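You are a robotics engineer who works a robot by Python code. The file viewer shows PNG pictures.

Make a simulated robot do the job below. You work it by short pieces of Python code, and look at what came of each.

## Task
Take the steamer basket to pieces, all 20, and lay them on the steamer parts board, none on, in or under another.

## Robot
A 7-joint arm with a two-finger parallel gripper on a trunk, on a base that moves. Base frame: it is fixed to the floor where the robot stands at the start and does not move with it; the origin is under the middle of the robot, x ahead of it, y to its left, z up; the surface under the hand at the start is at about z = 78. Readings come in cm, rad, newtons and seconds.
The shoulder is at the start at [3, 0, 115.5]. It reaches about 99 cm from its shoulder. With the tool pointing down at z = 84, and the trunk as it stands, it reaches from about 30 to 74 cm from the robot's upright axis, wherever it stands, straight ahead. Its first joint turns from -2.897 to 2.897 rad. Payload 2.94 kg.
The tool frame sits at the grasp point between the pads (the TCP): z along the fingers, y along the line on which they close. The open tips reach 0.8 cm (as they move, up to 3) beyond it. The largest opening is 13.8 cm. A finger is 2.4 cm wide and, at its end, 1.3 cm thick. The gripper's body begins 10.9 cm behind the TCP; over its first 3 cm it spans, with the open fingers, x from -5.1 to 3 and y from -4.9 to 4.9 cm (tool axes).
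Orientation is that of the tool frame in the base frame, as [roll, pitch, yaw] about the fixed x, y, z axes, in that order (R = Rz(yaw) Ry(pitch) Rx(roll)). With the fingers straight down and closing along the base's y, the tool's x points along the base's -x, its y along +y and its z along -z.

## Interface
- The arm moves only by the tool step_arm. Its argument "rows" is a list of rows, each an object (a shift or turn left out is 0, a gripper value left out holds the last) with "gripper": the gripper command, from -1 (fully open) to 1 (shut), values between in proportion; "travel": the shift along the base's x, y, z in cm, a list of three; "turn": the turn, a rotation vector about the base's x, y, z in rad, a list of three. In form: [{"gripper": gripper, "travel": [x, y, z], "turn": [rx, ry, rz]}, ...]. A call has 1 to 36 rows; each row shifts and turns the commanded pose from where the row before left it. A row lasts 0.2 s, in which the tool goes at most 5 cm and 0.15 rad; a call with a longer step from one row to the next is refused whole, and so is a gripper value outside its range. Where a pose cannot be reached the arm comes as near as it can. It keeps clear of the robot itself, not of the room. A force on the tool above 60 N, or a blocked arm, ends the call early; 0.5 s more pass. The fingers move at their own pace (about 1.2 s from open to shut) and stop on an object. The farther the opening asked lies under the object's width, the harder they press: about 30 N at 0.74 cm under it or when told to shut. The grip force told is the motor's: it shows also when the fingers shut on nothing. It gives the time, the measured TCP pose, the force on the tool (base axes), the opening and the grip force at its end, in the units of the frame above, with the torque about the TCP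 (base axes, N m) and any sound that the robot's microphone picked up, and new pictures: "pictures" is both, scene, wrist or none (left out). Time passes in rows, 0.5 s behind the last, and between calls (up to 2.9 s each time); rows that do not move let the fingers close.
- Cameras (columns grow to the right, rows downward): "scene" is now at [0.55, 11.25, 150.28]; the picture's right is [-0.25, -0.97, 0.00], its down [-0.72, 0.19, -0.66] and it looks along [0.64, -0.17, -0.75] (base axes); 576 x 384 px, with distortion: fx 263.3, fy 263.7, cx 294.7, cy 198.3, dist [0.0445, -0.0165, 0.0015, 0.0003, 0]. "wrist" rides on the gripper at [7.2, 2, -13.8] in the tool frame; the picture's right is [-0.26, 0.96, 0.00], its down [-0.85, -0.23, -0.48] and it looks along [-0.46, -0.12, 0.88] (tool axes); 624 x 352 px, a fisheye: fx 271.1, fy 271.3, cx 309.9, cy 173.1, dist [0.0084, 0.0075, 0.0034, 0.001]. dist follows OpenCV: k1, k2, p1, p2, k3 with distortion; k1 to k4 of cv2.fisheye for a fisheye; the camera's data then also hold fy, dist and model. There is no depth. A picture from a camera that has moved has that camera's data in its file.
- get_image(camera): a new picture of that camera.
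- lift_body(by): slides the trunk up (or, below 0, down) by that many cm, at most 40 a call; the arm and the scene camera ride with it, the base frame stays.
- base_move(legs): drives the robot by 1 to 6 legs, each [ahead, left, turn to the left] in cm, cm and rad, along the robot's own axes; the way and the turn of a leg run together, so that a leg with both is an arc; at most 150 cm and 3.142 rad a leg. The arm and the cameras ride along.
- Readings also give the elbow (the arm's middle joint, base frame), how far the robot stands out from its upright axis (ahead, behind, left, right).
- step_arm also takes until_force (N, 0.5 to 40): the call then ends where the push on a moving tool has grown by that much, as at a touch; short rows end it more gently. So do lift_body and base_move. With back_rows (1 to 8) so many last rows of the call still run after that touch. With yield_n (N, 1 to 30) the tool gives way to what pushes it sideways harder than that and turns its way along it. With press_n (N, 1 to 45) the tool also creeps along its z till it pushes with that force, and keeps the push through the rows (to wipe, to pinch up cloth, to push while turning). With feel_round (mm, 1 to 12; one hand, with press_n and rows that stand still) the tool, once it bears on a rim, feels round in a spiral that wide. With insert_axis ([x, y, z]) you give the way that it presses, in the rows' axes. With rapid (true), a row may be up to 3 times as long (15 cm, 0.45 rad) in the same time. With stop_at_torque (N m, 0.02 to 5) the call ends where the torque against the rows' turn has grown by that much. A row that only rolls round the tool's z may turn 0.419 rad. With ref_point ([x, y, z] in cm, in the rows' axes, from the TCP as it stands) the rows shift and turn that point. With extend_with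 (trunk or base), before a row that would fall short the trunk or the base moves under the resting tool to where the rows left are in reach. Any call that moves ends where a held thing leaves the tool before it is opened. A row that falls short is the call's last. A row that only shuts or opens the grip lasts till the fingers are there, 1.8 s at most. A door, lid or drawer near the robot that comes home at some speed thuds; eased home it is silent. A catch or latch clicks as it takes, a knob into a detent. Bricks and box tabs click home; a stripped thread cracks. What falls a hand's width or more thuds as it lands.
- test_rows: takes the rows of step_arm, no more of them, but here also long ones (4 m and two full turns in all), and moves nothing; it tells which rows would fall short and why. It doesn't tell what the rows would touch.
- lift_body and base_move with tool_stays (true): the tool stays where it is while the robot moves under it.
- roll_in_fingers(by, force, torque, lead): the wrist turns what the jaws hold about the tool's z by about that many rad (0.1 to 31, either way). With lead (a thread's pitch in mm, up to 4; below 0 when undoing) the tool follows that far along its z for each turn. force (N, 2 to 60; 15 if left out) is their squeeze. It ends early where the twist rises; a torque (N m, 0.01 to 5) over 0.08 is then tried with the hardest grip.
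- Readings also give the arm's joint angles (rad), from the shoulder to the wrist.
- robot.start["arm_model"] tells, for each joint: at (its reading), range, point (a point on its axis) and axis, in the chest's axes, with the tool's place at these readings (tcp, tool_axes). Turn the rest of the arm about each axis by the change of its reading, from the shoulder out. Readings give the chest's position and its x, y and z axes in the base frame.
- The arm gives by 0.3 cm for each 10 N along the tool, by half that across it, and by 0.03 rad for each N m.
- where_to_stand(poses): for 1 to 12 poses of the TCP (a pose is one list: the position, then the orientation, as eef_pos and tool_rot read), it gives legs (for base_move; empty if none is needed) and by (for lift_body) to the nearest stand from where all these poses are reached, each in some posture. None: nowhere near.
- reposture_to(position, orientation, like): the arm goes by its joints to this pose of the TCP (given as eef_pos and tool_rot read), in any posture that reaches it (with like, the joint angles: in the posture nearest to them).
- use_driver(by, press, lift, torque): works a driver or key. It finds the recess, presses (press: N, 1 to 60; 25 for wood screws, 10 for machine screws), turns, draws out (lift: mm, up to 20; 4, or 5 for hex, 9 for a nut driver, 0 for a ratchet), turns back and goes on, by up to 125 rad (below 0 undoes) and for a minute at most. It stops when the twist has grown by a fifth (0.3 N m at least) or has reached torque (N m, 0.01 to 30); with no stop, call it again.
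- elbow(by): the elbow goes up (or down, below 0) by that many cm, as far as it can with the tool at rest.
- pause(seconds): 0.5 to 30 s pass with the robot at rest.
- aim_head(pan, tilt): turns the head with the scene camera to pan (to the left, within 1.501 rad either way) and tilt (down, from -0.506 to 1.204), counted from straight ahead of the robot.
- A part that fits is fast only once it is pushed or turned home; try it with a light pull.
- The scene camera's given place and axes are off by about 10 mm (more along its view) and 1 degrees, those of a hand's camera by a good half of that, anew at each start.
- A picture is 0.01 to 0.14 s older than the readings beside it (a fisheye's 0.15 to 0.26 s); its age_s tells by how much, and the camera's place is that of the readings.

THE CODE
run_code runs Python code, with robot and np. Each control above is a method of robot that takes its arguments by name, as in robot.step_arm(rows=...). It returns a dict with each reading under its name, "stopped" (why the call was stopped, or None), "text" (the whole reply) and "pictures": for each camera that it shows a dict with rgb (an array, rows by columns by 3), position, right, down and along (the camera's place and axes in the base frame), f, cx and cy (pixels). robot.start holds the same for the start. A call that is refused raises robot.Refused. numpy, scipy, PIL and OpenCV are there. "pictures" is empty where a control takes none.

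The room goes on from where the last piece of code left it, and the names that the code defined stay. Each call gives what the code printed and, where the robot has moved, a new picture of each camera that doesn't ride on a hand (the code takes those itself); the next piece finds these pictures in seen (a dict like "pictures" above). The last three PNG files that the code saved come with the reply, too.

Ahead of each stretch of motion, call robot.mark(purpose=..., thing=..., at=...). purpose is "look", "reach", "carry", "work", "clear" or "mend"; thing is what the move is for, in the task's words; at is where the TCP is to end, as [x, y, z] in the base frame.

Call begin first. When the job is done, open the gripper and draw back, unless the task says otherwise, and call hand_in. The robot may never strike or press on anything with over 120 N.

Request:
begin()

```text
The code runs in /workdir/runs/start0.
time_s: 0.0
eef_pos: [42.94, 5.07, 110.1]
tool_rot: [3.141, -0.001, 3.142]
contact_force: [0.6, -0.5, -1.0]
ft_torque: [0.0, 0.0, -0.02]
width: 13.79
grip_force: 0.0
joint angles: [-0.216, 0.122, -0.098, 1.941, 0.014, 1.079, 0.113]
elbow: [10.68, 1.41, 151.02]
trunk travel left (down, up): [-37.5, 7.9]
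robot x, y, heading: [-0.32, -0.1, 0.001]
stands out: [48.0, 28.3, 28.3, 28.3]
chest position: [-0.03, 0.05, 115.39]
chest axes: [[1.0, 0.0, 0.0], [0.0, 1.0, 0.0], [0.0, 0.0, 1.0]]
head pan, tilt: [-0.257, 0.845]
at 0 s; pictures: scene
```

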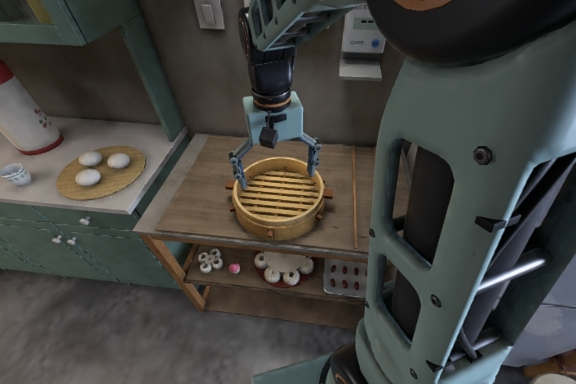

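```python
import numpy as np, cv2
from PIL import Image
print(robot.start.keys())
print(robot.start['text'])
print(robot.start['arm_model'])
s=robot.get_image(camera='scene'); w=robot.get_image(camera='wrist')
print(s.keys(), s['text'], w['text'])
S=s['pictures']['scene']; W=w['pictures']['wrist']
print({k:v for k,v in S.items() if k!='rgb'}); print({k:v for k,v in W.items() if k!='rgb'})
def save(im,name,box=None,k=2):
    if box is not None: im=im[box[1]:box[3],box[0]:box[2]]
    im=cv2.resize(im,None,fx=k,fy=k,interpolation=cv2.INTER_CUBIC)
    Image.fromarray(im).save(name)
save(S['rgb'],'s.png',(130,110,430,320),5)
save(W['rgb'],'w.png',None,2.5)
```

```text
dict_keys(['stopped', 'text', 'time_s', 'eef_pos', 'tool_rot', 'contact_force', 'ft_torque', 'width', 'grip_force', 'joint angles', 'elbow', 'trunk travel left (down, up)', 'robot x, y, heading', 'stands out', 'chest position', 'chest axes', 'head pan, tilt', 'pictures', 'arm_model'])
time_s: 0.0
eef_pos: [42.94, 5.07, 110.1]
tool_rot: [3.141, -0.001, 3.142]
contact_force: [0.6, -0.5, -1.0]
ft_torque: [0.0, 0.0, -0.02]
width: 13.79
grip_force: 0.0
joint angles: [-0.216, 0.122, -0.098, 1.941, 0.014, 1.079, 0.113]
elbow: [10.68, 1.41, 151.02]
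trunk travel left (down, up): [-37.5, 7.9]
robot x, y, heading: [-0.32, -0.1, 0.001]
stands out: [48.0, 28.3, 28.3, 28.3]
chest position: [-0.03, 0.05, 115.39]
chest axes: [[1.0, 0.0, 0.0], [0.0, 1.0, 0.0], [0.0, 0.0, 1.0]]
head pan, tilt: [-0.257, 0.845]
{'at': [-0.21677, 0.12252, -0.09739, 1.94011, 0.01396, 1.07949, 0.11362], 'range': [[-2.86234, 2.86234], [-1.46608, 2.05949], [-2.56563, 2.56563], [0.03491, 2.56563], [-2.86234, 2.86234], [-2.00713, 2.00713], [-3.00197, 3.00197]], 'point': [[3.0, 0.0, -14.0], [3.0, 0.0, 0.0], [4.29, 0.28, 10.72], [10.67, 1.35, 35.31], [22.08, 2.7, 33.05], [42.93, 5.08, 21.82], [42.93, 5.08, 14.82]], 'axis': [[0.0, 0.0, -1.0], [-0.215, 0.9766, 0.0], [0.1193, 0.0263, 0.9925], [-0.1197, 0.9927, -0.0119], [0.8761, 0.1, -0.4717], [-0.1132, 0.9936, 0.0005], [0.0001, 0.0005, -1.0]], 'slides': [False, False, False, False, False, False, False], 'tcp': [42.93, 5.09, -5.38], 'tool_axes': [[-1.0, 0.0001, -0.0001], [0.0001, 1.0, 0.0005], [0.0001, 0.0005, -1.0]]}
dict_keys(['stopped', 'text', 'taken', 'pictures']) taken taken
{'position': array([  0.55,  11.25, 150.28]), 'right': array([-0.254 , -0.9672,  0.    ]), 'down': array([-0.7235,  0.19  , -0.6637]), 'along': array([ 0.6419, -0.1685, -0.748 ]), 'f': 263.3, 'cx': 294.7, 'cy': 198.3, 'fy': 263.7, 'dist': array([ 0.0445, -0.0165,  0.0015,  0.0003,  0.    ]), 'model': 'radial', 'age_s': 0.028}
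{'position': array([ 35.71,   7.04, 123.87]), 'right': array([ 2.623e-01,  9.650e-01, -9.000e-04]), 'down': array([ 0.8491, -0.2304,  0.4755]), 'along': array([ 0.4586, -0.1255, -0.8797]), 'f': 271.1, 'cx': 309.9, 'cy': 173.1, 'fy': 271.3, 'dist': array([0.0084, 0.0075, 0.0034, 0.001 ]), 'model': 'fisheye', 'age_s': 0.189}
at 0 s; pictures: s.png, w.png
```

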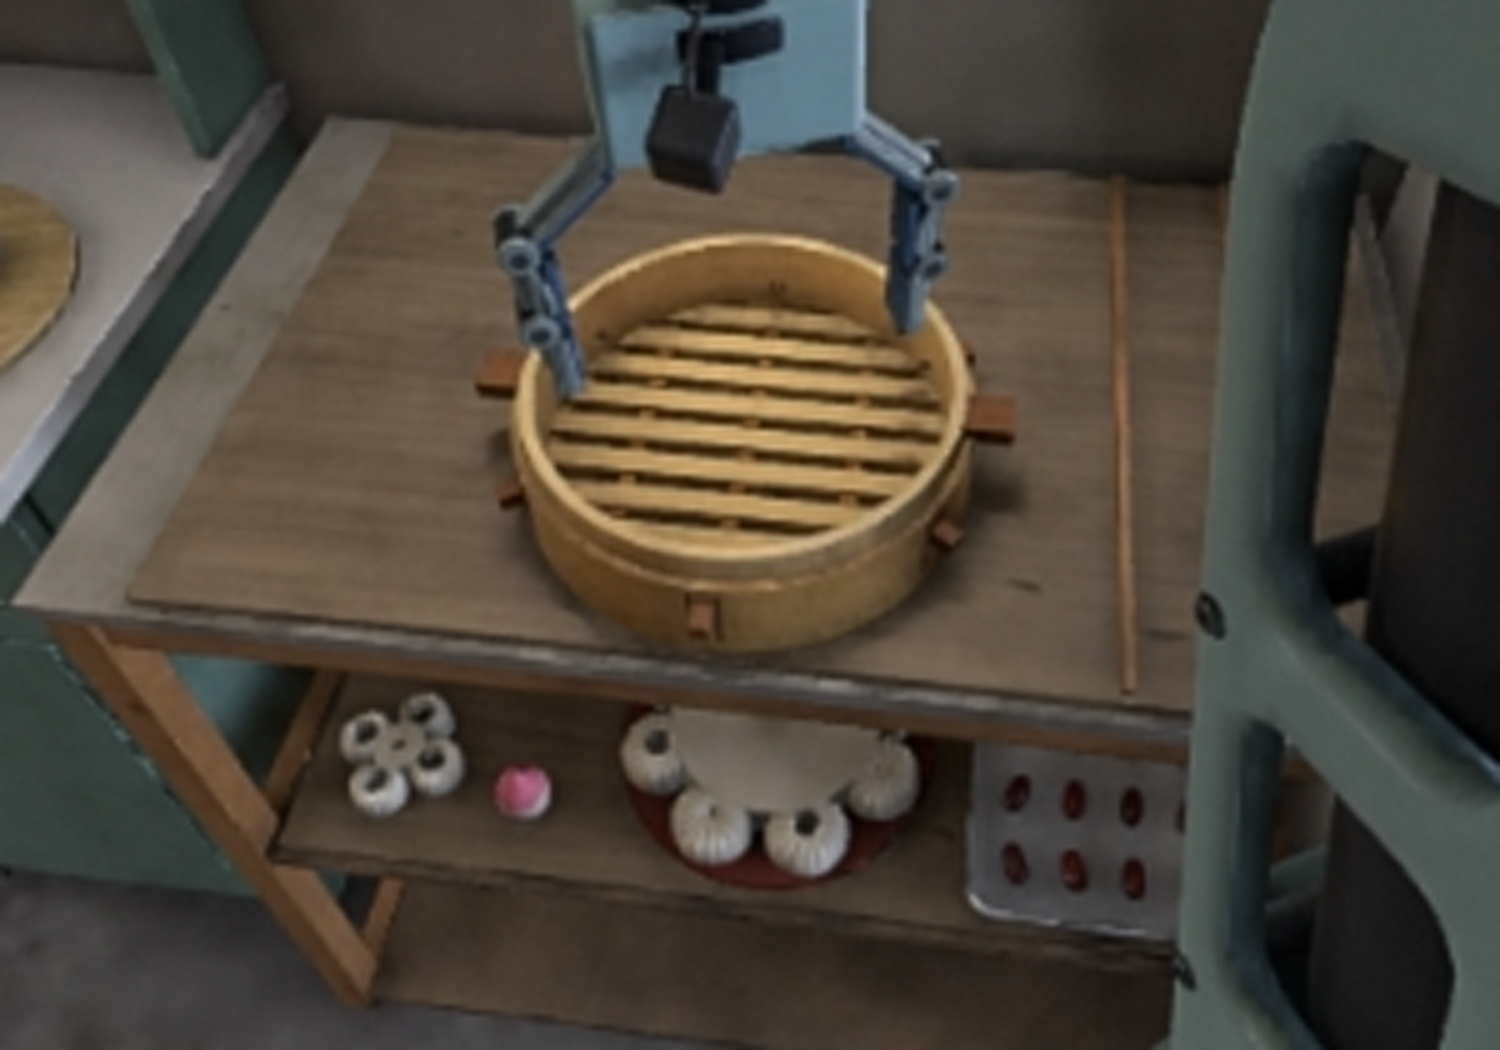

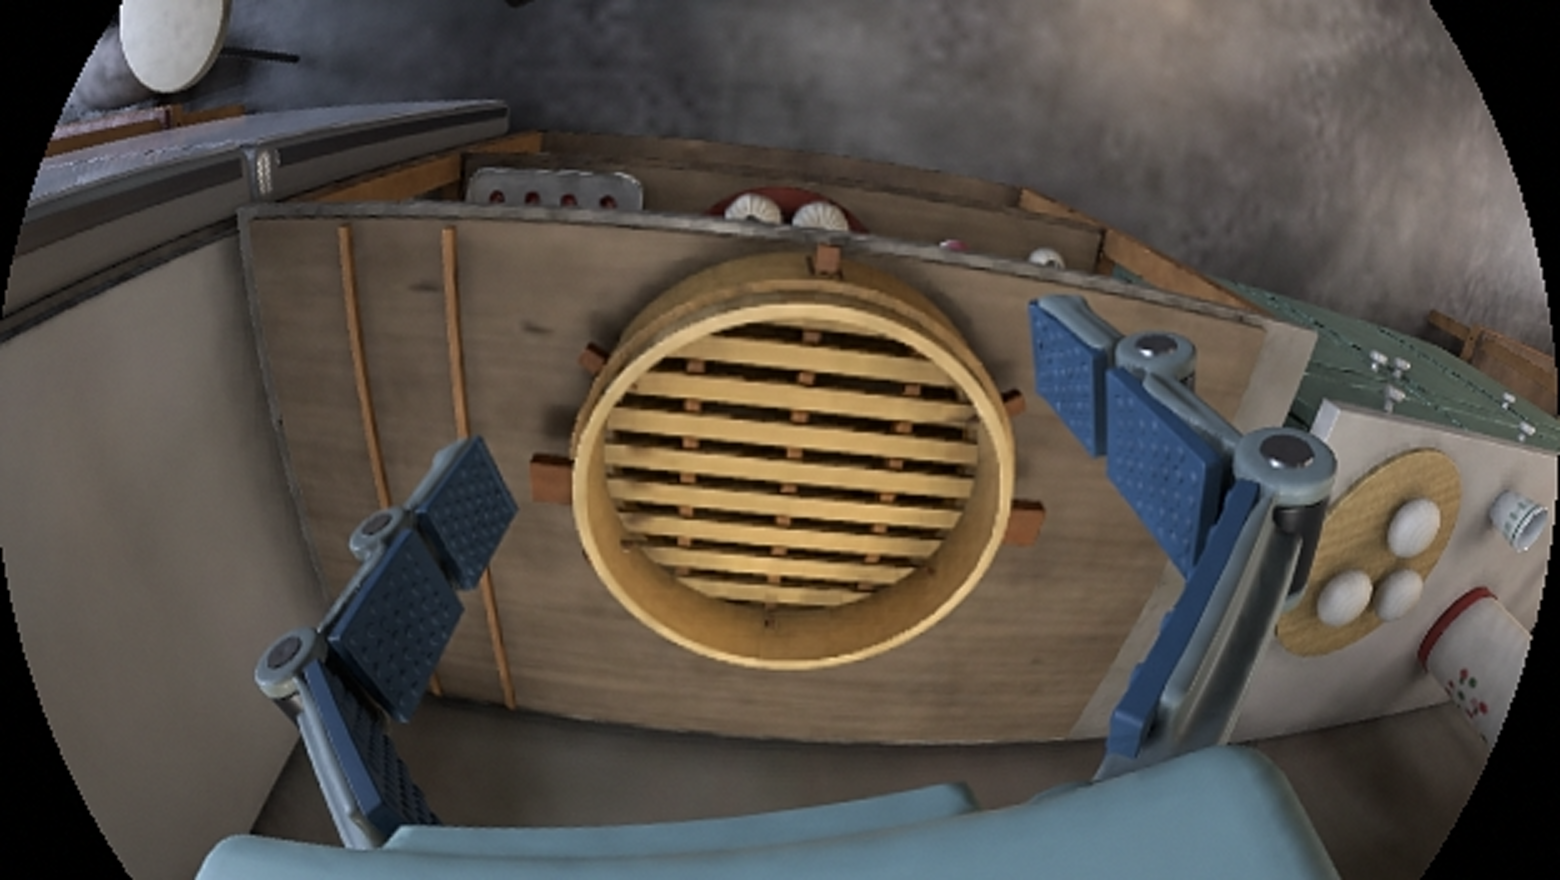

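```python
def avg(cam,n=6):
    ims=[]
    for i in range(n):
        p=robot.get_image(camera=cam)['pictures'][cam]; ims.append(p['rgb'].astype(float))
    p=dict(p); p['rgb']=np.clip(np.mean(ims,0),0,255).astype(np.uint8); p['sd']=np.std(ims,0).mean()
    return p
S0=avg('scene'); W0=avg('wrist'); print(S0['sd'],W0['sd'])
def saveL(im,name,box=None,k=2):
    if box is not None: im=im[box[1]:box[3],box[0]:box[2]]
    im=cv2.resize(im,None,fx=k,fy=k,interpolation=cv2.INTER_LANCZOS4)
    Image.fromarray(im).save(name)
saveL(S0['rgb'],'s.png',(215,145,345,250),11)
saveL(W0['rgb'],'w.png',(200,85,430,280),6)
```

```text
0.6633634546530515 4.910502439874115
at 0 s; pictures: s.png, w.png
```

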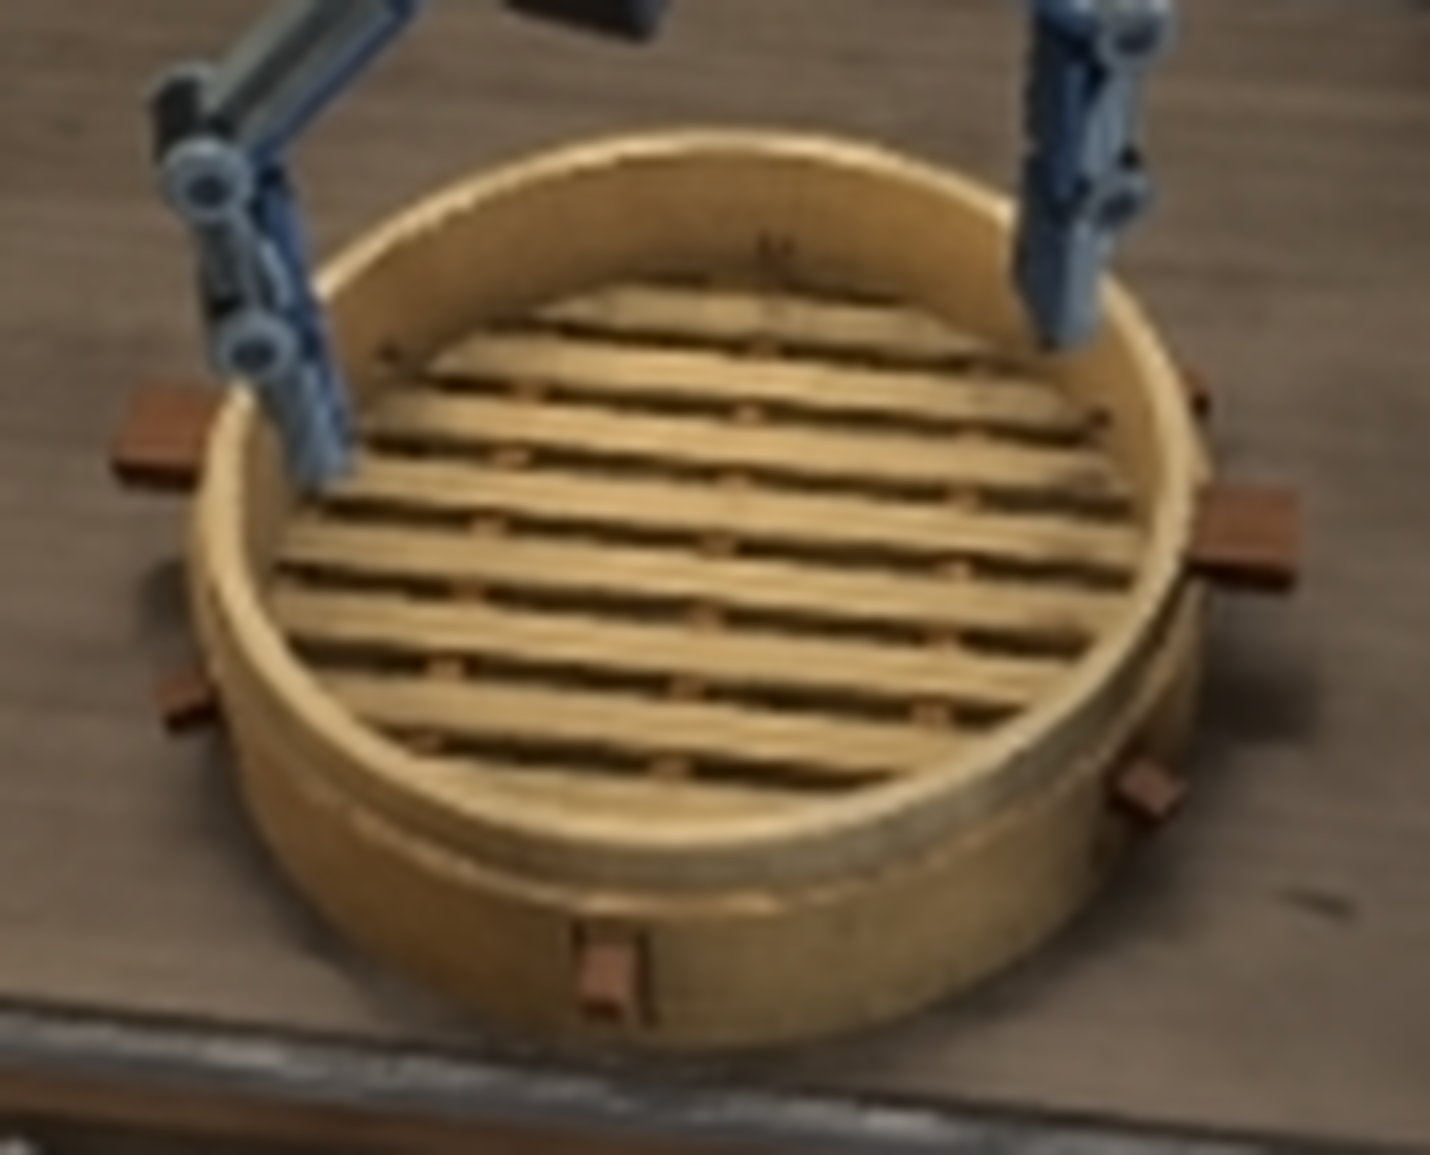

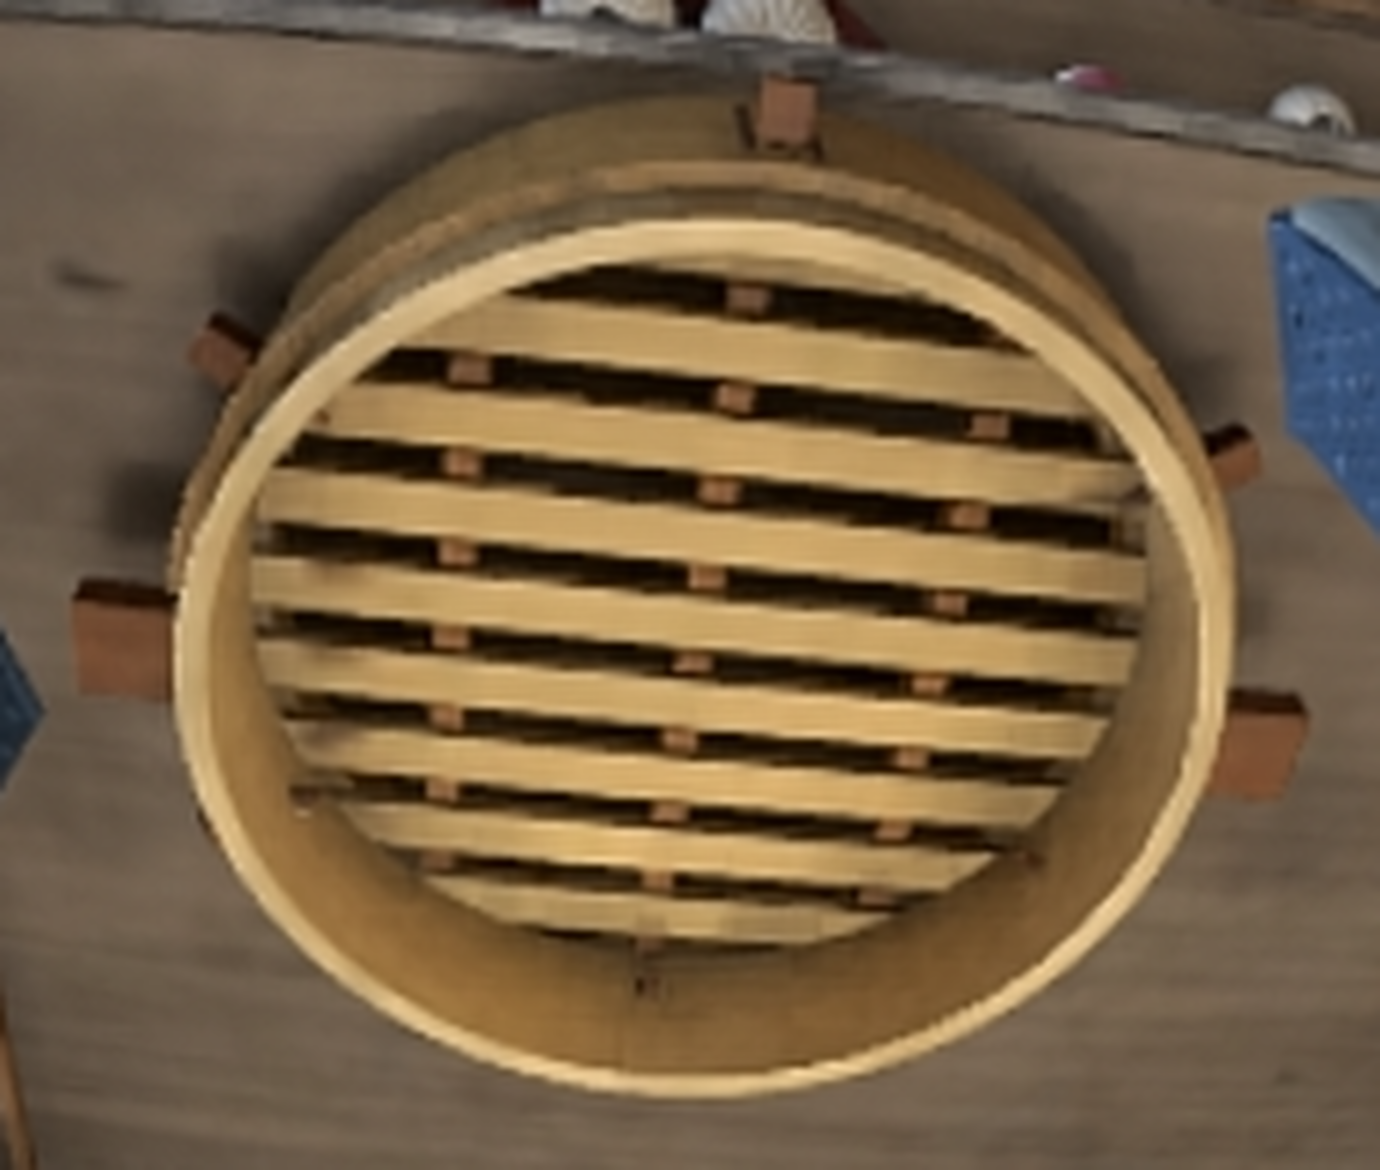

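```python
from scipy.spatial.transform import Rotation as Rot
def Rc(p): return np.array([p['right'],p['down'],p['along']])
def ray(p,uv):
    uv=np.array(uv,float).reshape(-1,1,2)
    K=np.array([[p['f'],0,p['cx']],[0,p['fy'],p['cy']],[0,0,1]])
    if p['model']=='fisheye':
        x=(uv[:,0,0]-p['cx'])/p['f']; y=(uv[:,0,1]-p['cy'])/p['fy']; td=np.hypot(x,y); t=td.copy(); k=p['dist']
        for i in range(20): t=td/(1+k[0]*t**2+k[1]*t**4+k[2]*t**6+k[3]*t**8)
        s=np.sin(t)/np.maximum(td,1e-9); d=np.stack([x*s,y*s,np.cos(t)],1)
    else:
        n=cv2.undistortPoints(uv,K,np.array(p['dist']))[:,0]; d=np.c_[n,np.ones(len(n))]; d/=np.linalg.norm(d,axis=1)[:,None]
    return d@Rc(p)
def proj(p,X):
    X=np.array(X,float).reshape(-1,3); c=(X-p['position'])@Rc(p).T; k=p['dist']
    if p['model']=='fisheye':
        r=np.hypot(c[:,0],c[:,1]); t=np.arctan2(r,c[:,2]); td=t*(1+k[0]*t**2+k[1]*t**4+k[2]*t**6+k[3]*t**8)
        x=c[:,0]/np.maximum(r,1e-9)*td; y=c[:,1]/np.maximum(r,1e-9)*td
    else:
        a=c[:,0]/c[:,2]; b=c[:,1]/c[:,2]; r2=a*a+b*b; g=1+k[0]*r2+k[1]*r2**2+k[4]*r2**3
        x=a*g+2*k[2]*a*b+k[3]*(r2+2*a*a); y=b*g+k[2]*(r2+2*b*b)+2*k[3]*a*b
    return np.stack([x*p['f']+p['cx'],y*p['fy']+p['cy']],1)
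def onz(p,uv,z):
    d=ray(p,uv); return p['position']+d*((z-p['position'][2])/d[:,2])[:,None]
def tri(obs):
    A=np.zeros((3,3)); b=np.zeros(3)
    for p,uv in obs:
        d=ray(p,uv)[0]; M=np.eye(3)-np.outer(d,d); A+=M; b+=M@p['position']
    X=np.linalg.solve(A,b); return X,[np.round(proj(p,X)[0]-uv,1) for p,uv in obs]
def top(p,z,xr,yr,k=20,grid=5,name=None):
    xs=np.arange(xr[1],xr[0],-1/k); ys=np.arange(yr[1],yr[0],-1/k)
    X,Y=np.meshgrid(xs,ys,indexing='ij'); P=np.stack([X,Y,np.full_like(X,z)],-1).reshape(-1,3)
    uv=proj(p,P).reshape(len(xs),len(ys),2).astype(np.float32)
    im=cv2.remap(p['rgb'],uv[...,0],uv[...,1],cv2.INTER_CUBIC)
    if grid:
        ov=im.copy()
        for x in np.arange(np.ceil(xr[0]/grid)*grid,xr[1],grid):
            r=int(round((xr[1]-x)*k)); cv2.line(ov,(0,r),(im.shape[1],r),(0,255,255),1); cv2.putText(im,'%g'%x,(2,r-2),0,0.5,(255,255,255),1);cv2.putText(ov,'%g'%x,(2,r-2),0,0.5,(255,255,255),1)
        for y in np.arange(np.ceil(yr[0]/grid)*grid,yr[1],grid):
            c=int(round((yr[1]-y)*k)); cv2.line(ov,(c,0),(c,im.shape[0]),(0,255,255),1); cv2.putText(im,'%g'%y,(c+2,14),0,0.5,(255,255,255),1);cv2.putText(ov,'%g'%y,(c+2,14),0,0.5,(255,255,255),1)
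        im=cv2.addWeighted(im,0.7,ov,0.3,0)
    if name: Image.fromarray(im).save(name)
    return im
def up(uv,box,k): return (np.array(uv,float)+0.5)/k-0.5+np.array(box[:2])
su=lambda *uv: up(uv,(215,145),11); wu=lambda *uv: up(uv,(200,85),6)
pairs={'earL near':(su(112,448),wu(1308,712)),'earL far':(su(135,385),wu(1282,800)),'earR near':(su(1297,567),wu(73,603)),'earR far':(su(1300,490),wu(80,693)),
'peg near':(su(603,985),wu(790,80)),'pegNL':(su(160,695),wu(1255,450)),'pegNR':(su(1165,800),wu(200,338)),
'mid bar gap1':(su(670,768),wu(750,295)),'gap2':(su(688,688),wu(735,397)),'gap5':(su(735,485),wu(692,662)),'far hole':(su(772,252),wu(650,988)),
'knot':(su(1320,903),wu(85,277))}
for n,(a,b) in pairs.items():
    X,e=tri([(S0,a),(W0,b)]); print(n,X.round(2),e)
top(S0,78,(25,90),(-55,55),13,name='a.png'); top(W0,78,(25,90),(-55,55),13,name='b.png');
```

```text
earL near [63.91 17.81 89.3 ] [array([0.4, 0.3]), array([0.9, 0.5])]
earL far [67.49 17.08 88.4 ] [array([0.2, 0. ]), array([0.4, 0.1])]
earR near [ 53.38 -15.29  86.02] [array([-0.4,  0.3]), array([-0.8,  0.6])]
earR far [ 56.22 -16.41  86.13] [array([-0.4,  0.4]), array([-0.8,  0.7])]
peg near [44.71  7.56 85.25] [array([-0.6, -0. ]), array([-1.3, -0. ])]
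pegNL [57.38 17.8  85.73] [array([ 0.1, -0. ]), array([ 0.2, -0.1])]
pegNR [47.56 -9.33 84.  ] [array([-0.5,  0.3]), array([-1. ,  0.5])]
mid bar gap1 [48.26  5.1  89.41] [array([-1.8,  0. ]), array([-3.9,  0.2])]
gap2 [50.36  4.17 89.99] [array([-1.9,  0.1]), array([-4.1,  0.3])]
gap5 [56.49  1.49 90.91] [array([-2. ,  0.3]), array([-4.2,  0.6])]
far hole [73.04 -3.74 84.3 ] [array([-0.5,  0. ]), array([-0.9,  0.1])]
knot [ 46.06 -14.04  79.27] [array([-0.6,  0.3]), array([-1. ,  0.6])]
at 0 s; pictures: a.png, b.png
```

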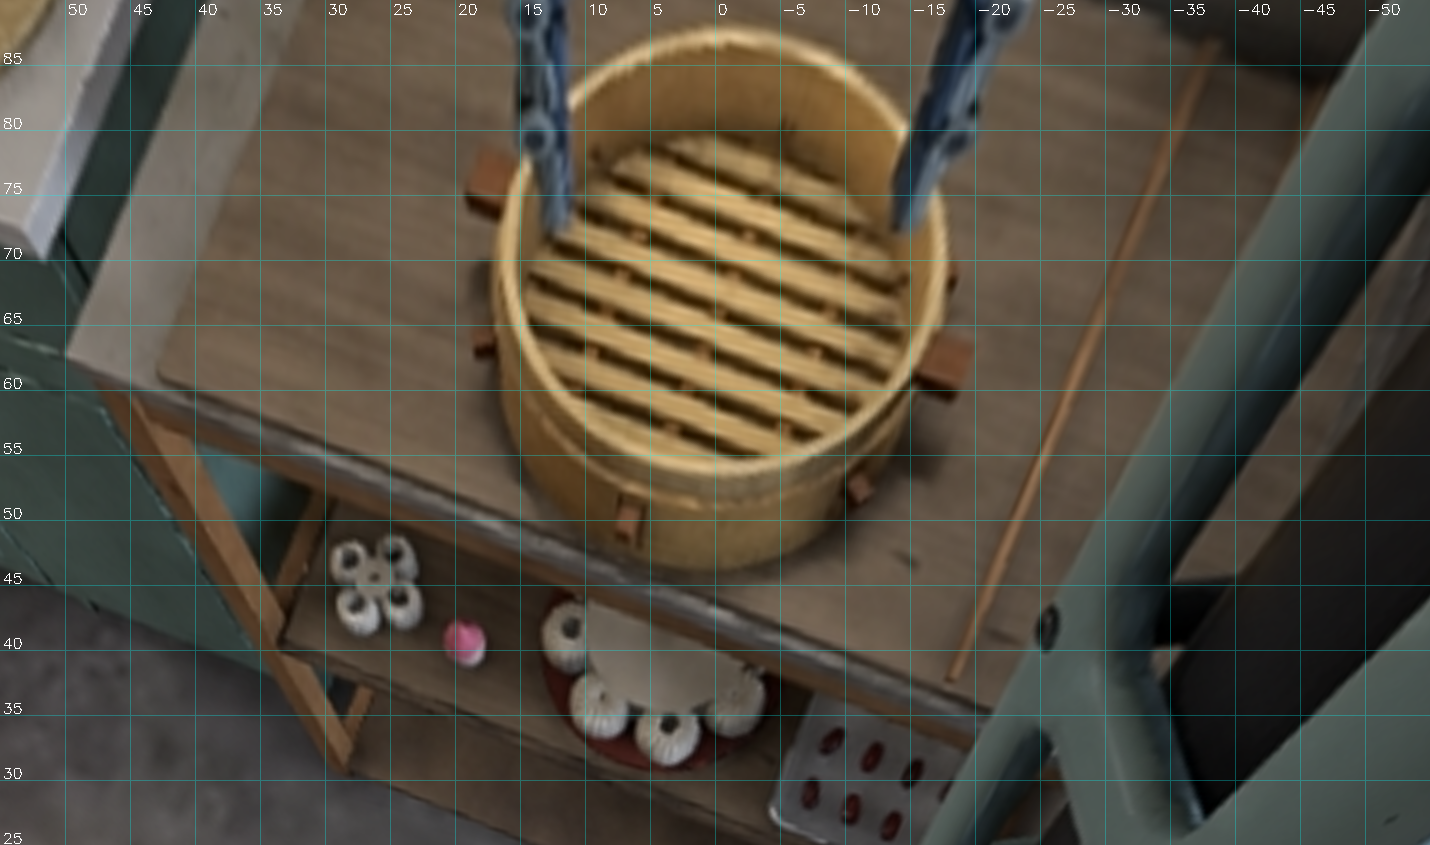

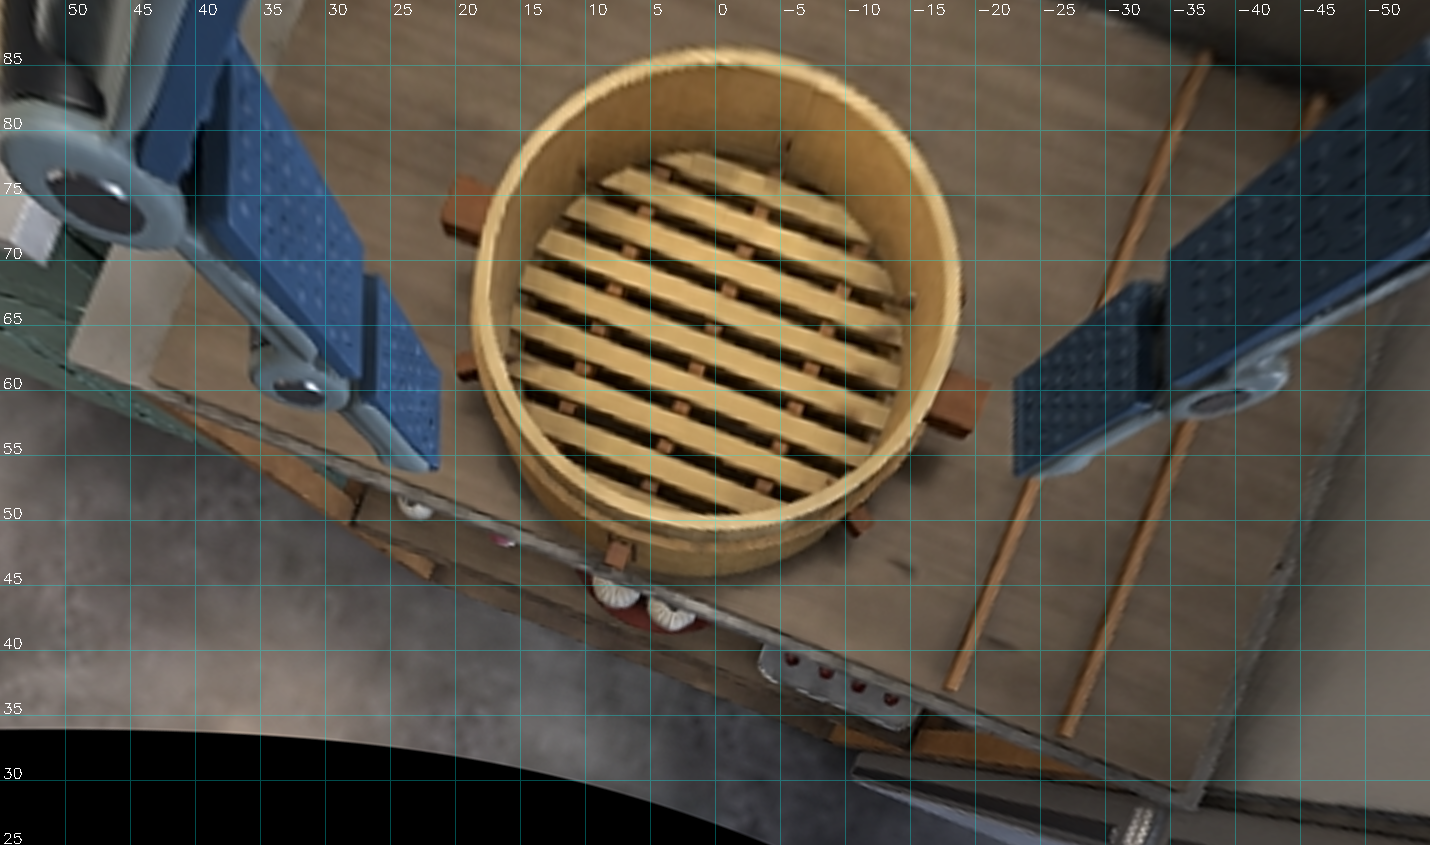

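```python
ang=np.radians(-22.0); C0=np.array([60.5,0.8])
def T2B(u,v,z=None):
    U=np.array([np.cos(ang),np.sin(ang)]); V=np.array([-np.sin(ang),np.cos(ang)])
    p=C0+np.multiply.outer(u,U)+np.multiply.outer(v,V)
    return p if z is None else np.concatenate([p,np.broadcast_to(z,np.shape(u))[...,None]],-1)
def B2T(X):
    X=np.array(X,float); U=np.array([np.cos(ang),np.sin(ang)]); V=np.array([-np.sin(ang),np.cos(ang)])
    d=X[...,:2]-C0; o=np.stack([d@U,d@V],-1)
    return o if X.shape[-1]==2 else np.concatenate([o,X[...,2:]],-1)
def topT(p,z,xr,yr,k=20,grid=5,name=None,al=0.3):
    xs=np.arange(xr[1],xr[0],-1/k); ys=np.arange(yr[1],yr[0],-1/k)
    X,Y=np.meshgrid(xs,ys,indexing='ij'); P=T2B(X,Y,z).reshape(-1,3)
    uv=proj(p,P).reshape(len(xs),len(ys),2).astype(np.float32)
    im=cv2.remap(p['rgb'],uv[...,0],uv[...,1],cv2.INTER_CUBIC)
    if grid:
        ov=im.copy()
        for x in np.arange(np.ceil(xr[0]/grid)*grid,xr[1],grid):
            r=int(round((xr[1]-x)*k)); cv2.line(ov,(0,r),(im.shape[1],r),(0,255,255),1)
            for q in (im,ov): cv2.putText(q,'%g'%x,(2,r-2),0,0.5,(255,255,255),1)
        for y in np.arange(np.ceil(yr[0]/grid)*grid,yr[1],grid):
            c=int(round((yr[1]-y)*k)); cv2.line(ov,(c,0),(c,im.shape[0]),(0,255,255),1)
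            for q in (im,ov): cv2.putText(q,'%g'%y,(c+2,14),0,0.5,(255,255,255),1)
        im=cv2.addWeighted(im,1-al,ov,al,0)
    if name: Image.fromarray(im).save(name)
    return im
topT(S0,78.5,(-25,45),(-55,55),13,name='a.png'); topT(W0,78.5,(-25,45),(-55,55),13,name='b.png');
saveL(S0['rgb'],'s.png',None,2.6)
```

```text
at 0 s; pictures: a.png, b.png, s.png
```

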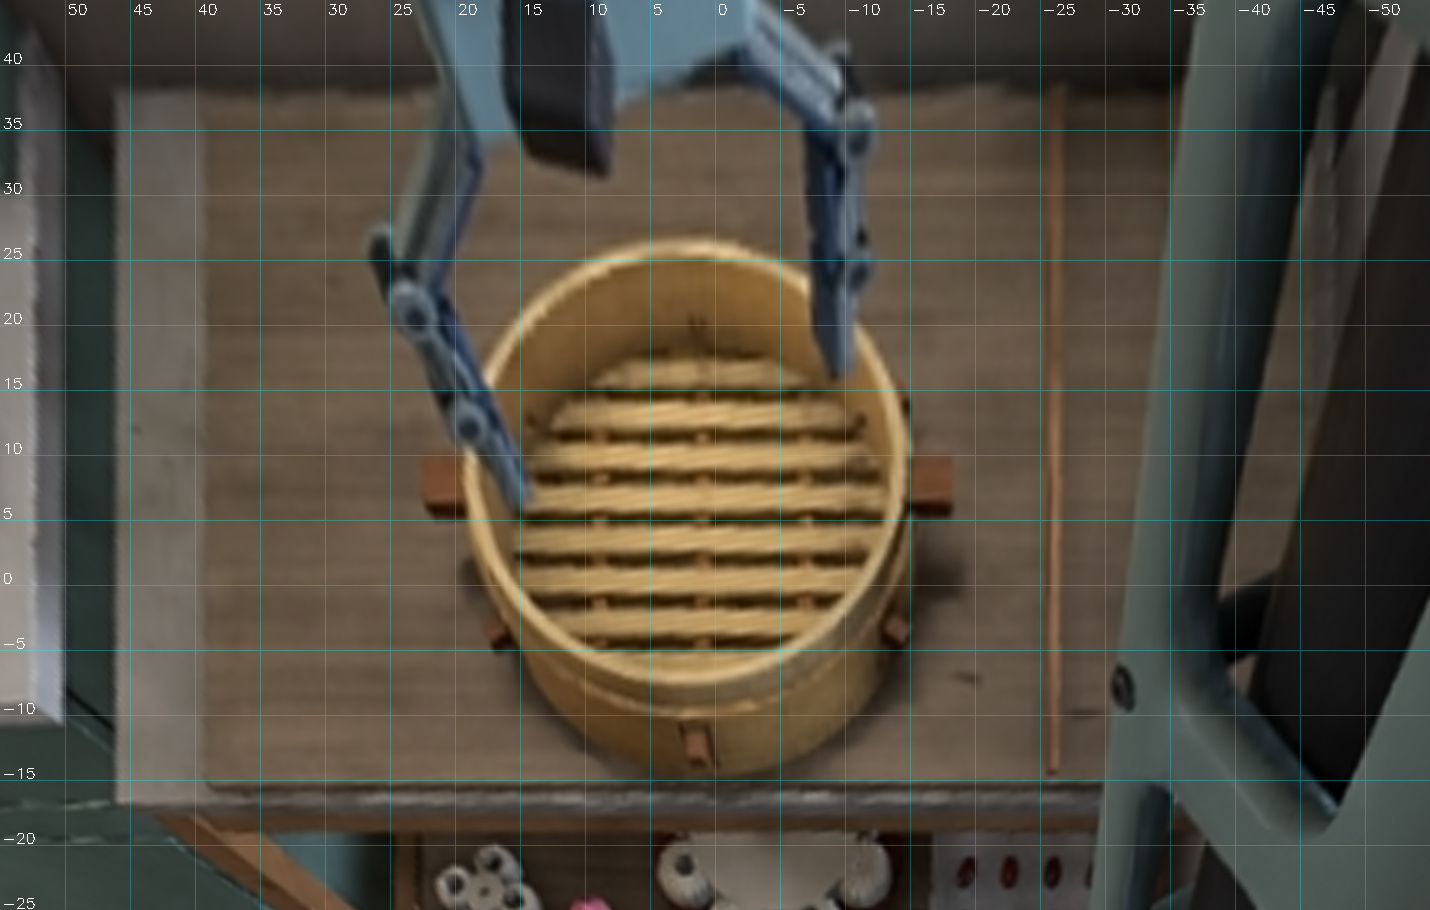

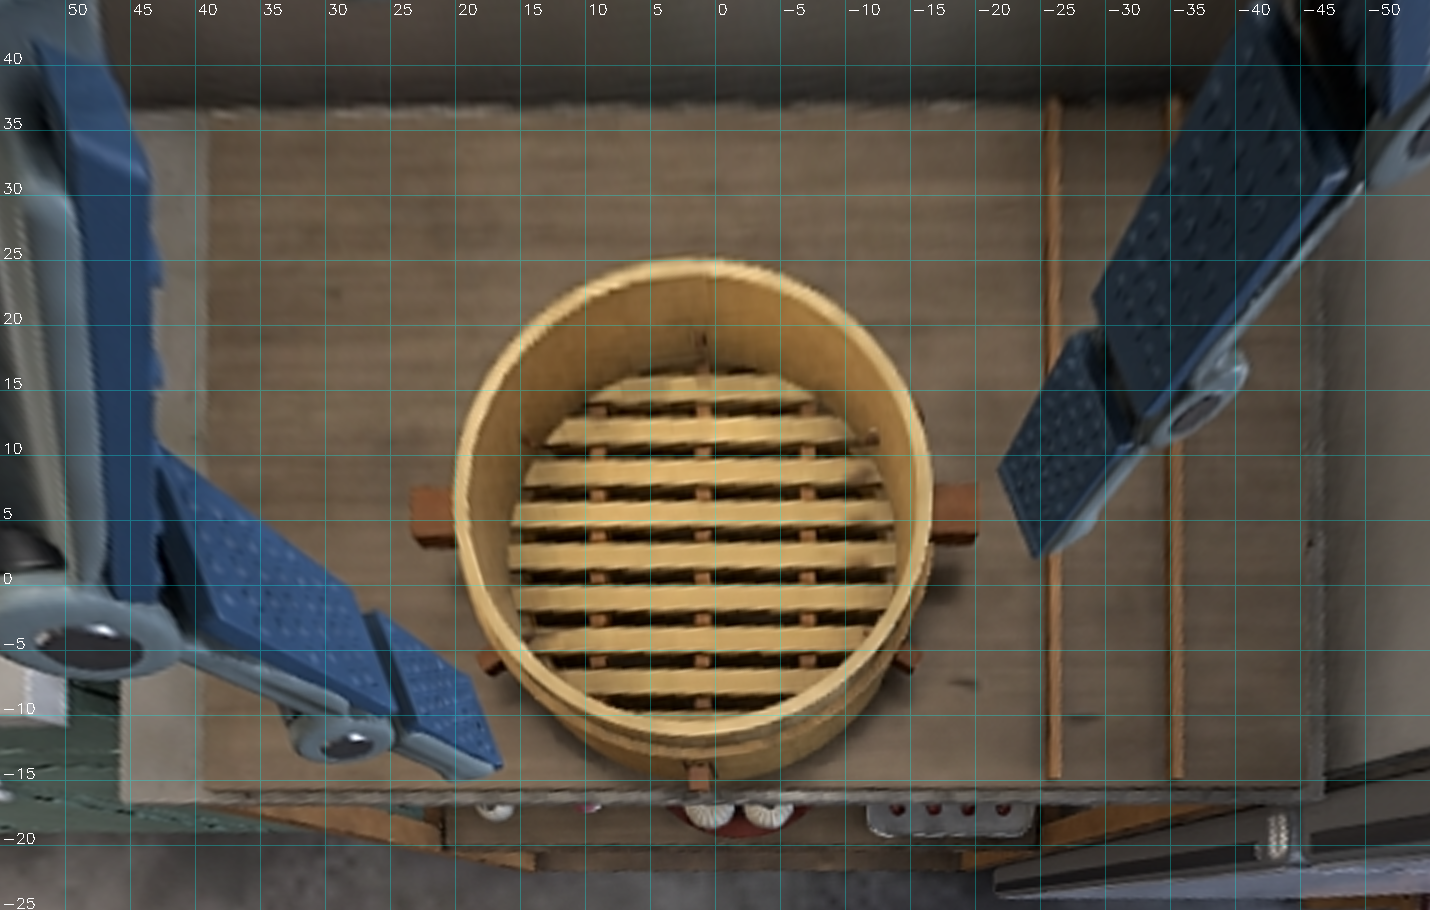

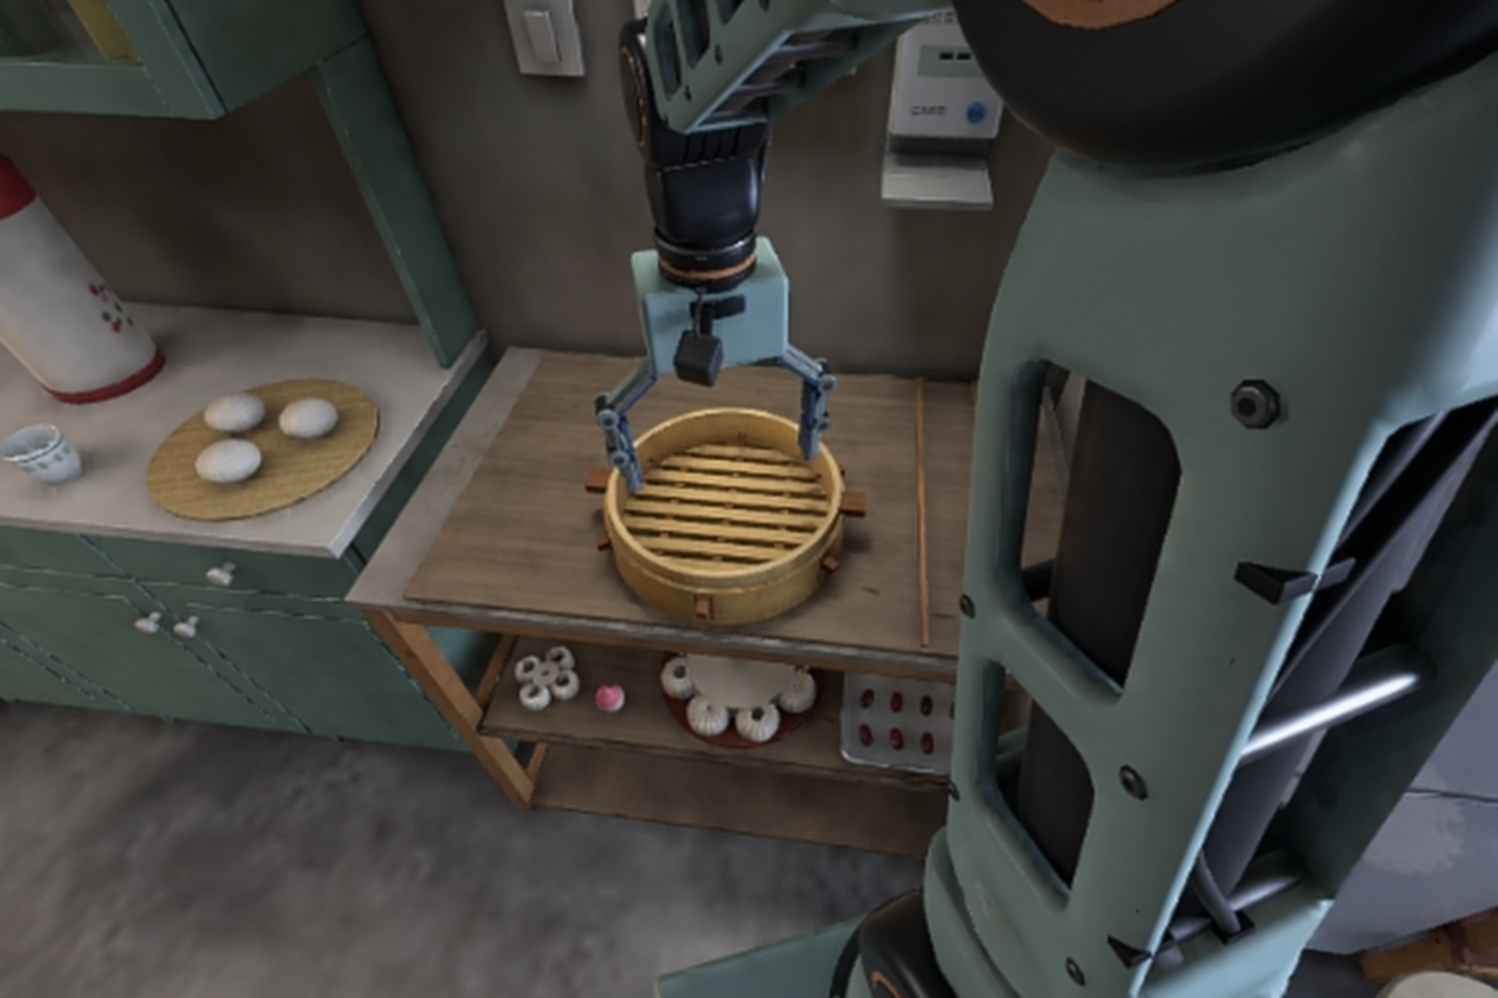

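```python
def onu(p,uv,u):
    d=ray(p,uv); U=np.array([np.cos(ang),np.sin(ang),0]); o=p['position']; t=(u-B2T(o)[0])/(d@U); return B2T(o+d*t[:,None])
def onv(p,uv,v):
    d=ray(p,uv); V=np.array([-np.sin(ang),np.cos(ang),0]); o=p['position']; t=(v-B2T(o)[1])/(d@V); return B2T(o+d*t[:,None])
for u in (39,35,30): print(u,onu(S0,np.array([(883,205),(992,208),(885,172),(990,172),(890,135),(998,137),(520,75),(583,75)])/2.6,u).round(1).tolist())
print('fridge floor',B2T(onz(W0,np.array([(508,135),(505,102)])/2.5,0)).round(1))
print('fridge side',onv(W0,np.array([(508,135),(505,102),(250,150),(0,190),(0,330)])/2.5,-48).round(1))
print('robot',B2T([0,0]))
def pose(u,v,z,yaw=0): return list(T2B(u,v,z))+[np.pi,0,float((np.pi+ang+np.radians(yaw)+np.pi)%(2*np.pi)-np.pi)]
ps=[pose(-21.5,0,84.5),pose(21.5,0,84.5),pose(7,24,87),pose(-13,-31,80),pose(18,-31,80),pose(-5,32,80)]
print(robot.where_to_stand(poses=ps)['text'])
```

```text
39 [[39.0, -16.7, 106.6], [39.0, -31.6, 106.9], [39.0, -16.4, 111.0], [39.0, -30.2, 111.6], [39.0, -16.5, 115.6], [39.0, -30.2, 115.9], [39.0, 32.3, 120.4], [39.0, 23.7, 120.8]]
35 [[35.0, -16.6, 108.4], [35.0, -30.9, 108.7], [35.0, -16.3, 112.6], [35.0, -29.5, 113.2], [35.0, -16.3, 117.0], [35.0, -29.5, 117.3], [35.0, 30.5, 121.7], [35.0, 22.3, 122.0]]
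30 [[30.0, -16.4, 110.6], [30.0, -29.9, 110.9], [30.0, -16.1, 114.6], [30.0, -28.6, 115.1], [30.0, -16.1, 118.8], [30.0, -28.6, 119.0], [30.0, 28.2, 123.2], [30.0, 20.4, 123.5]]
fridge floor [[-15.1 -52.1  -0. ]
 [-21.4 -53.   -0. ]]
fridge side [[-16.  -48.   10.5]
 [-21.8 -48.   12.4]
 [-20.8 -48.   74.7]
 [-22.5 -48.   99.2]
 [-14.7 -48.  101.4]]
robot [-55.79493793 -23.40544599]
legs: None
by: None
at 0 s; pictures: scene
```

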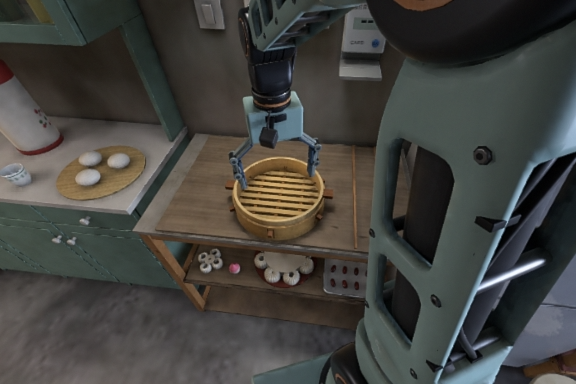

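```python
from scipy.optimize import least_squares
AM=robot.start['arm_model']; Q0=np.array(AM['at']); PT=np.array(AM['point']); AX=np.array(AM['axis']); AX/=np.linalg.norm(AX,axis=1)[:,None]; RG=np.array(AM['range'])
R0t=np.array(AM['tool_axes']).T
def fk(q):
    R=np.eye(3); t=np.zeros(3); pts=[]
    for i in range(7):
        pts.append(R@PT[i]+t)
        Ri=Rot.from_rotvec(AX[i]*(q[i]-Q0[i])).as_matrix(); t=t+R@(PT[i]-Ri@PT[i]); R=R@Ri
    return R@np.array(AM['tcp'])+t,R@R0t,np.array(pts)
def ik(p,Rm,q0=Q0):
    f=lambda q:np.r_[fk(q)[0]-p,30*Rot.from_matrix(fk(q)[1]@Rm.T).as_rotvec(),0.02*(q-q0)]
    r=least_squares(f,np.clip(q0,RG[:,0]+1e-3,RG[:,1]-1e-3),bounds=(RG[:,0],RG[:,1])); return r.x,np.linalg.norm(r.fun[:6])
Rd=np.diag([-1.,1,-1])
for z in (80,85,92,100):
    print(z,[(r,round(ik(np.array([r,0,z-115.4]),Rd)[1],1)) for r in (18,21,24,27,30,70,72,74,75,76)])
for sub in ([0,1],[1,2,3,4,5],[0,2,3,4,5],[0],[1]):
    print(sub,robot.where_to_stand(poses=[ps[i] for i in sub])['text'].replace('\n',' '))
```

```text
80 [(18, np.float64(7.4)), (21, np.float64(5.3)), (24, np.float64(3.2)), (27, np.float64(1.0)), (30, np.float64(0.0)), (70, np.float64(0.0)), (72, np.float64(0.0)), (74, np.float64(0.1)), (75, np.float64(0.9)), (76, np.float64(1.6))]
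85 [(18, np.float64(8.5)), (21, np.float64(6.3)), (24, np.float64(4.1)), (27, np.float64(1.9)), (30, np.float64(0.0)), (70, np.float64(0.0)), (72, np.float64(0.0)), (74, np.float64(0.0)), (75, np.float64(0.6)), (76, np.float64(1.3))]
92 [(18, np.float64(8.5)), (21, np.float64(6.3)), (24, np.float64(4.0)), (27, np.float64(1.8)), (30, np.float64(0.0)), (70, np.float64(0.0)), (72, np.float64(0.0)), (74, np.float64(0.0)), (75, np.float64(0.6)), (76, np.float64(1.3))]
100 [(18, np.float64(6.2)), (21, np.float64(4.2)), (24, np.float64(2.1)), (27, np.float64(0.0)), (30, np.float64(0.0)), (70, np.float64(0.0)), (72, np.float64(0.0)), (74, np.float64(0.5)), (75, np.float64(1.2)), (76, np.float64(2.0))]
[0, 1] legs: [[22.5, 30.0, 0.0]] by: -10.0
[1, 2, 3, 4, 5] legs: None by: None
[0, 2, 3, 4, 5] legs: None by: None
[0] legs: [] by: 0.0
[1] legs: [[15.0, 15.0, 0.0]] by: 0.0
at 0 s; pictures: scene
```

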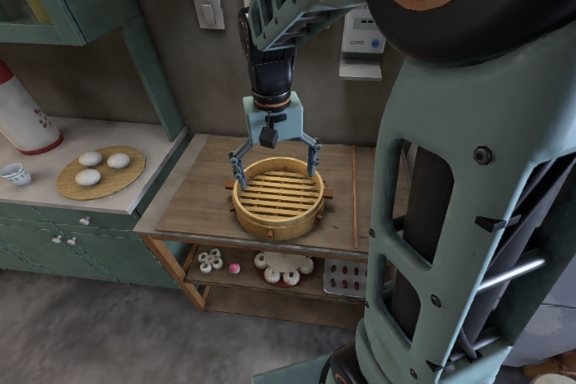

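```python
robot.mark(purpose='reach',thing='steamer basket',at=[53.1,11.6,110.1])
r=robot.base_move(legs=[[10.2,6.5,0]])
print(r['text'])
S1=avg('scene',3); W1=avg('wrist',8)
saveL(W1['rgb'],'w.png',None,2.5)
print(W1['position'],S1['position'])
topT(W1,78.5,(-25,45),(-55,55),13,name='b.png');
```

```text
time_s: 1.5
eef_pos: [53.24, 11.47, 110.01]
tool_rot: [3.141, -0.001, 3.142]
contact_force: [1.2, -0.5, 0.3]
ft_torque: [0.0, 0.02, -0.01]
width: 13.79
grip_force: 0.1
joint angles: [-0.216, 0.122, -0.098, 1.941, 0.014, 1.08, 0.113]
elbow: [20.98, 7.61, 151.11]
trunk travel left (down, up): [-37.5, 7.9]
robot x, y, heading: [10.02, 6.52, -0.001]
stands out: [48.1, 28.3, 28.3, 28.3]
chest position: [10.27, 6.35, 115.57]
chest axes: [[1.0, 0.0, -0.0003], [0.0, 1.0, -0.0001], [0.0003, 0.0001, 1.0]]
head pan, tilt: [-0.257, 0.845]
[ 45.88  13.45 123.89] [ 10.81  17.65 150.28]
at 2 s; pictures: scene, w.png, b.png
```

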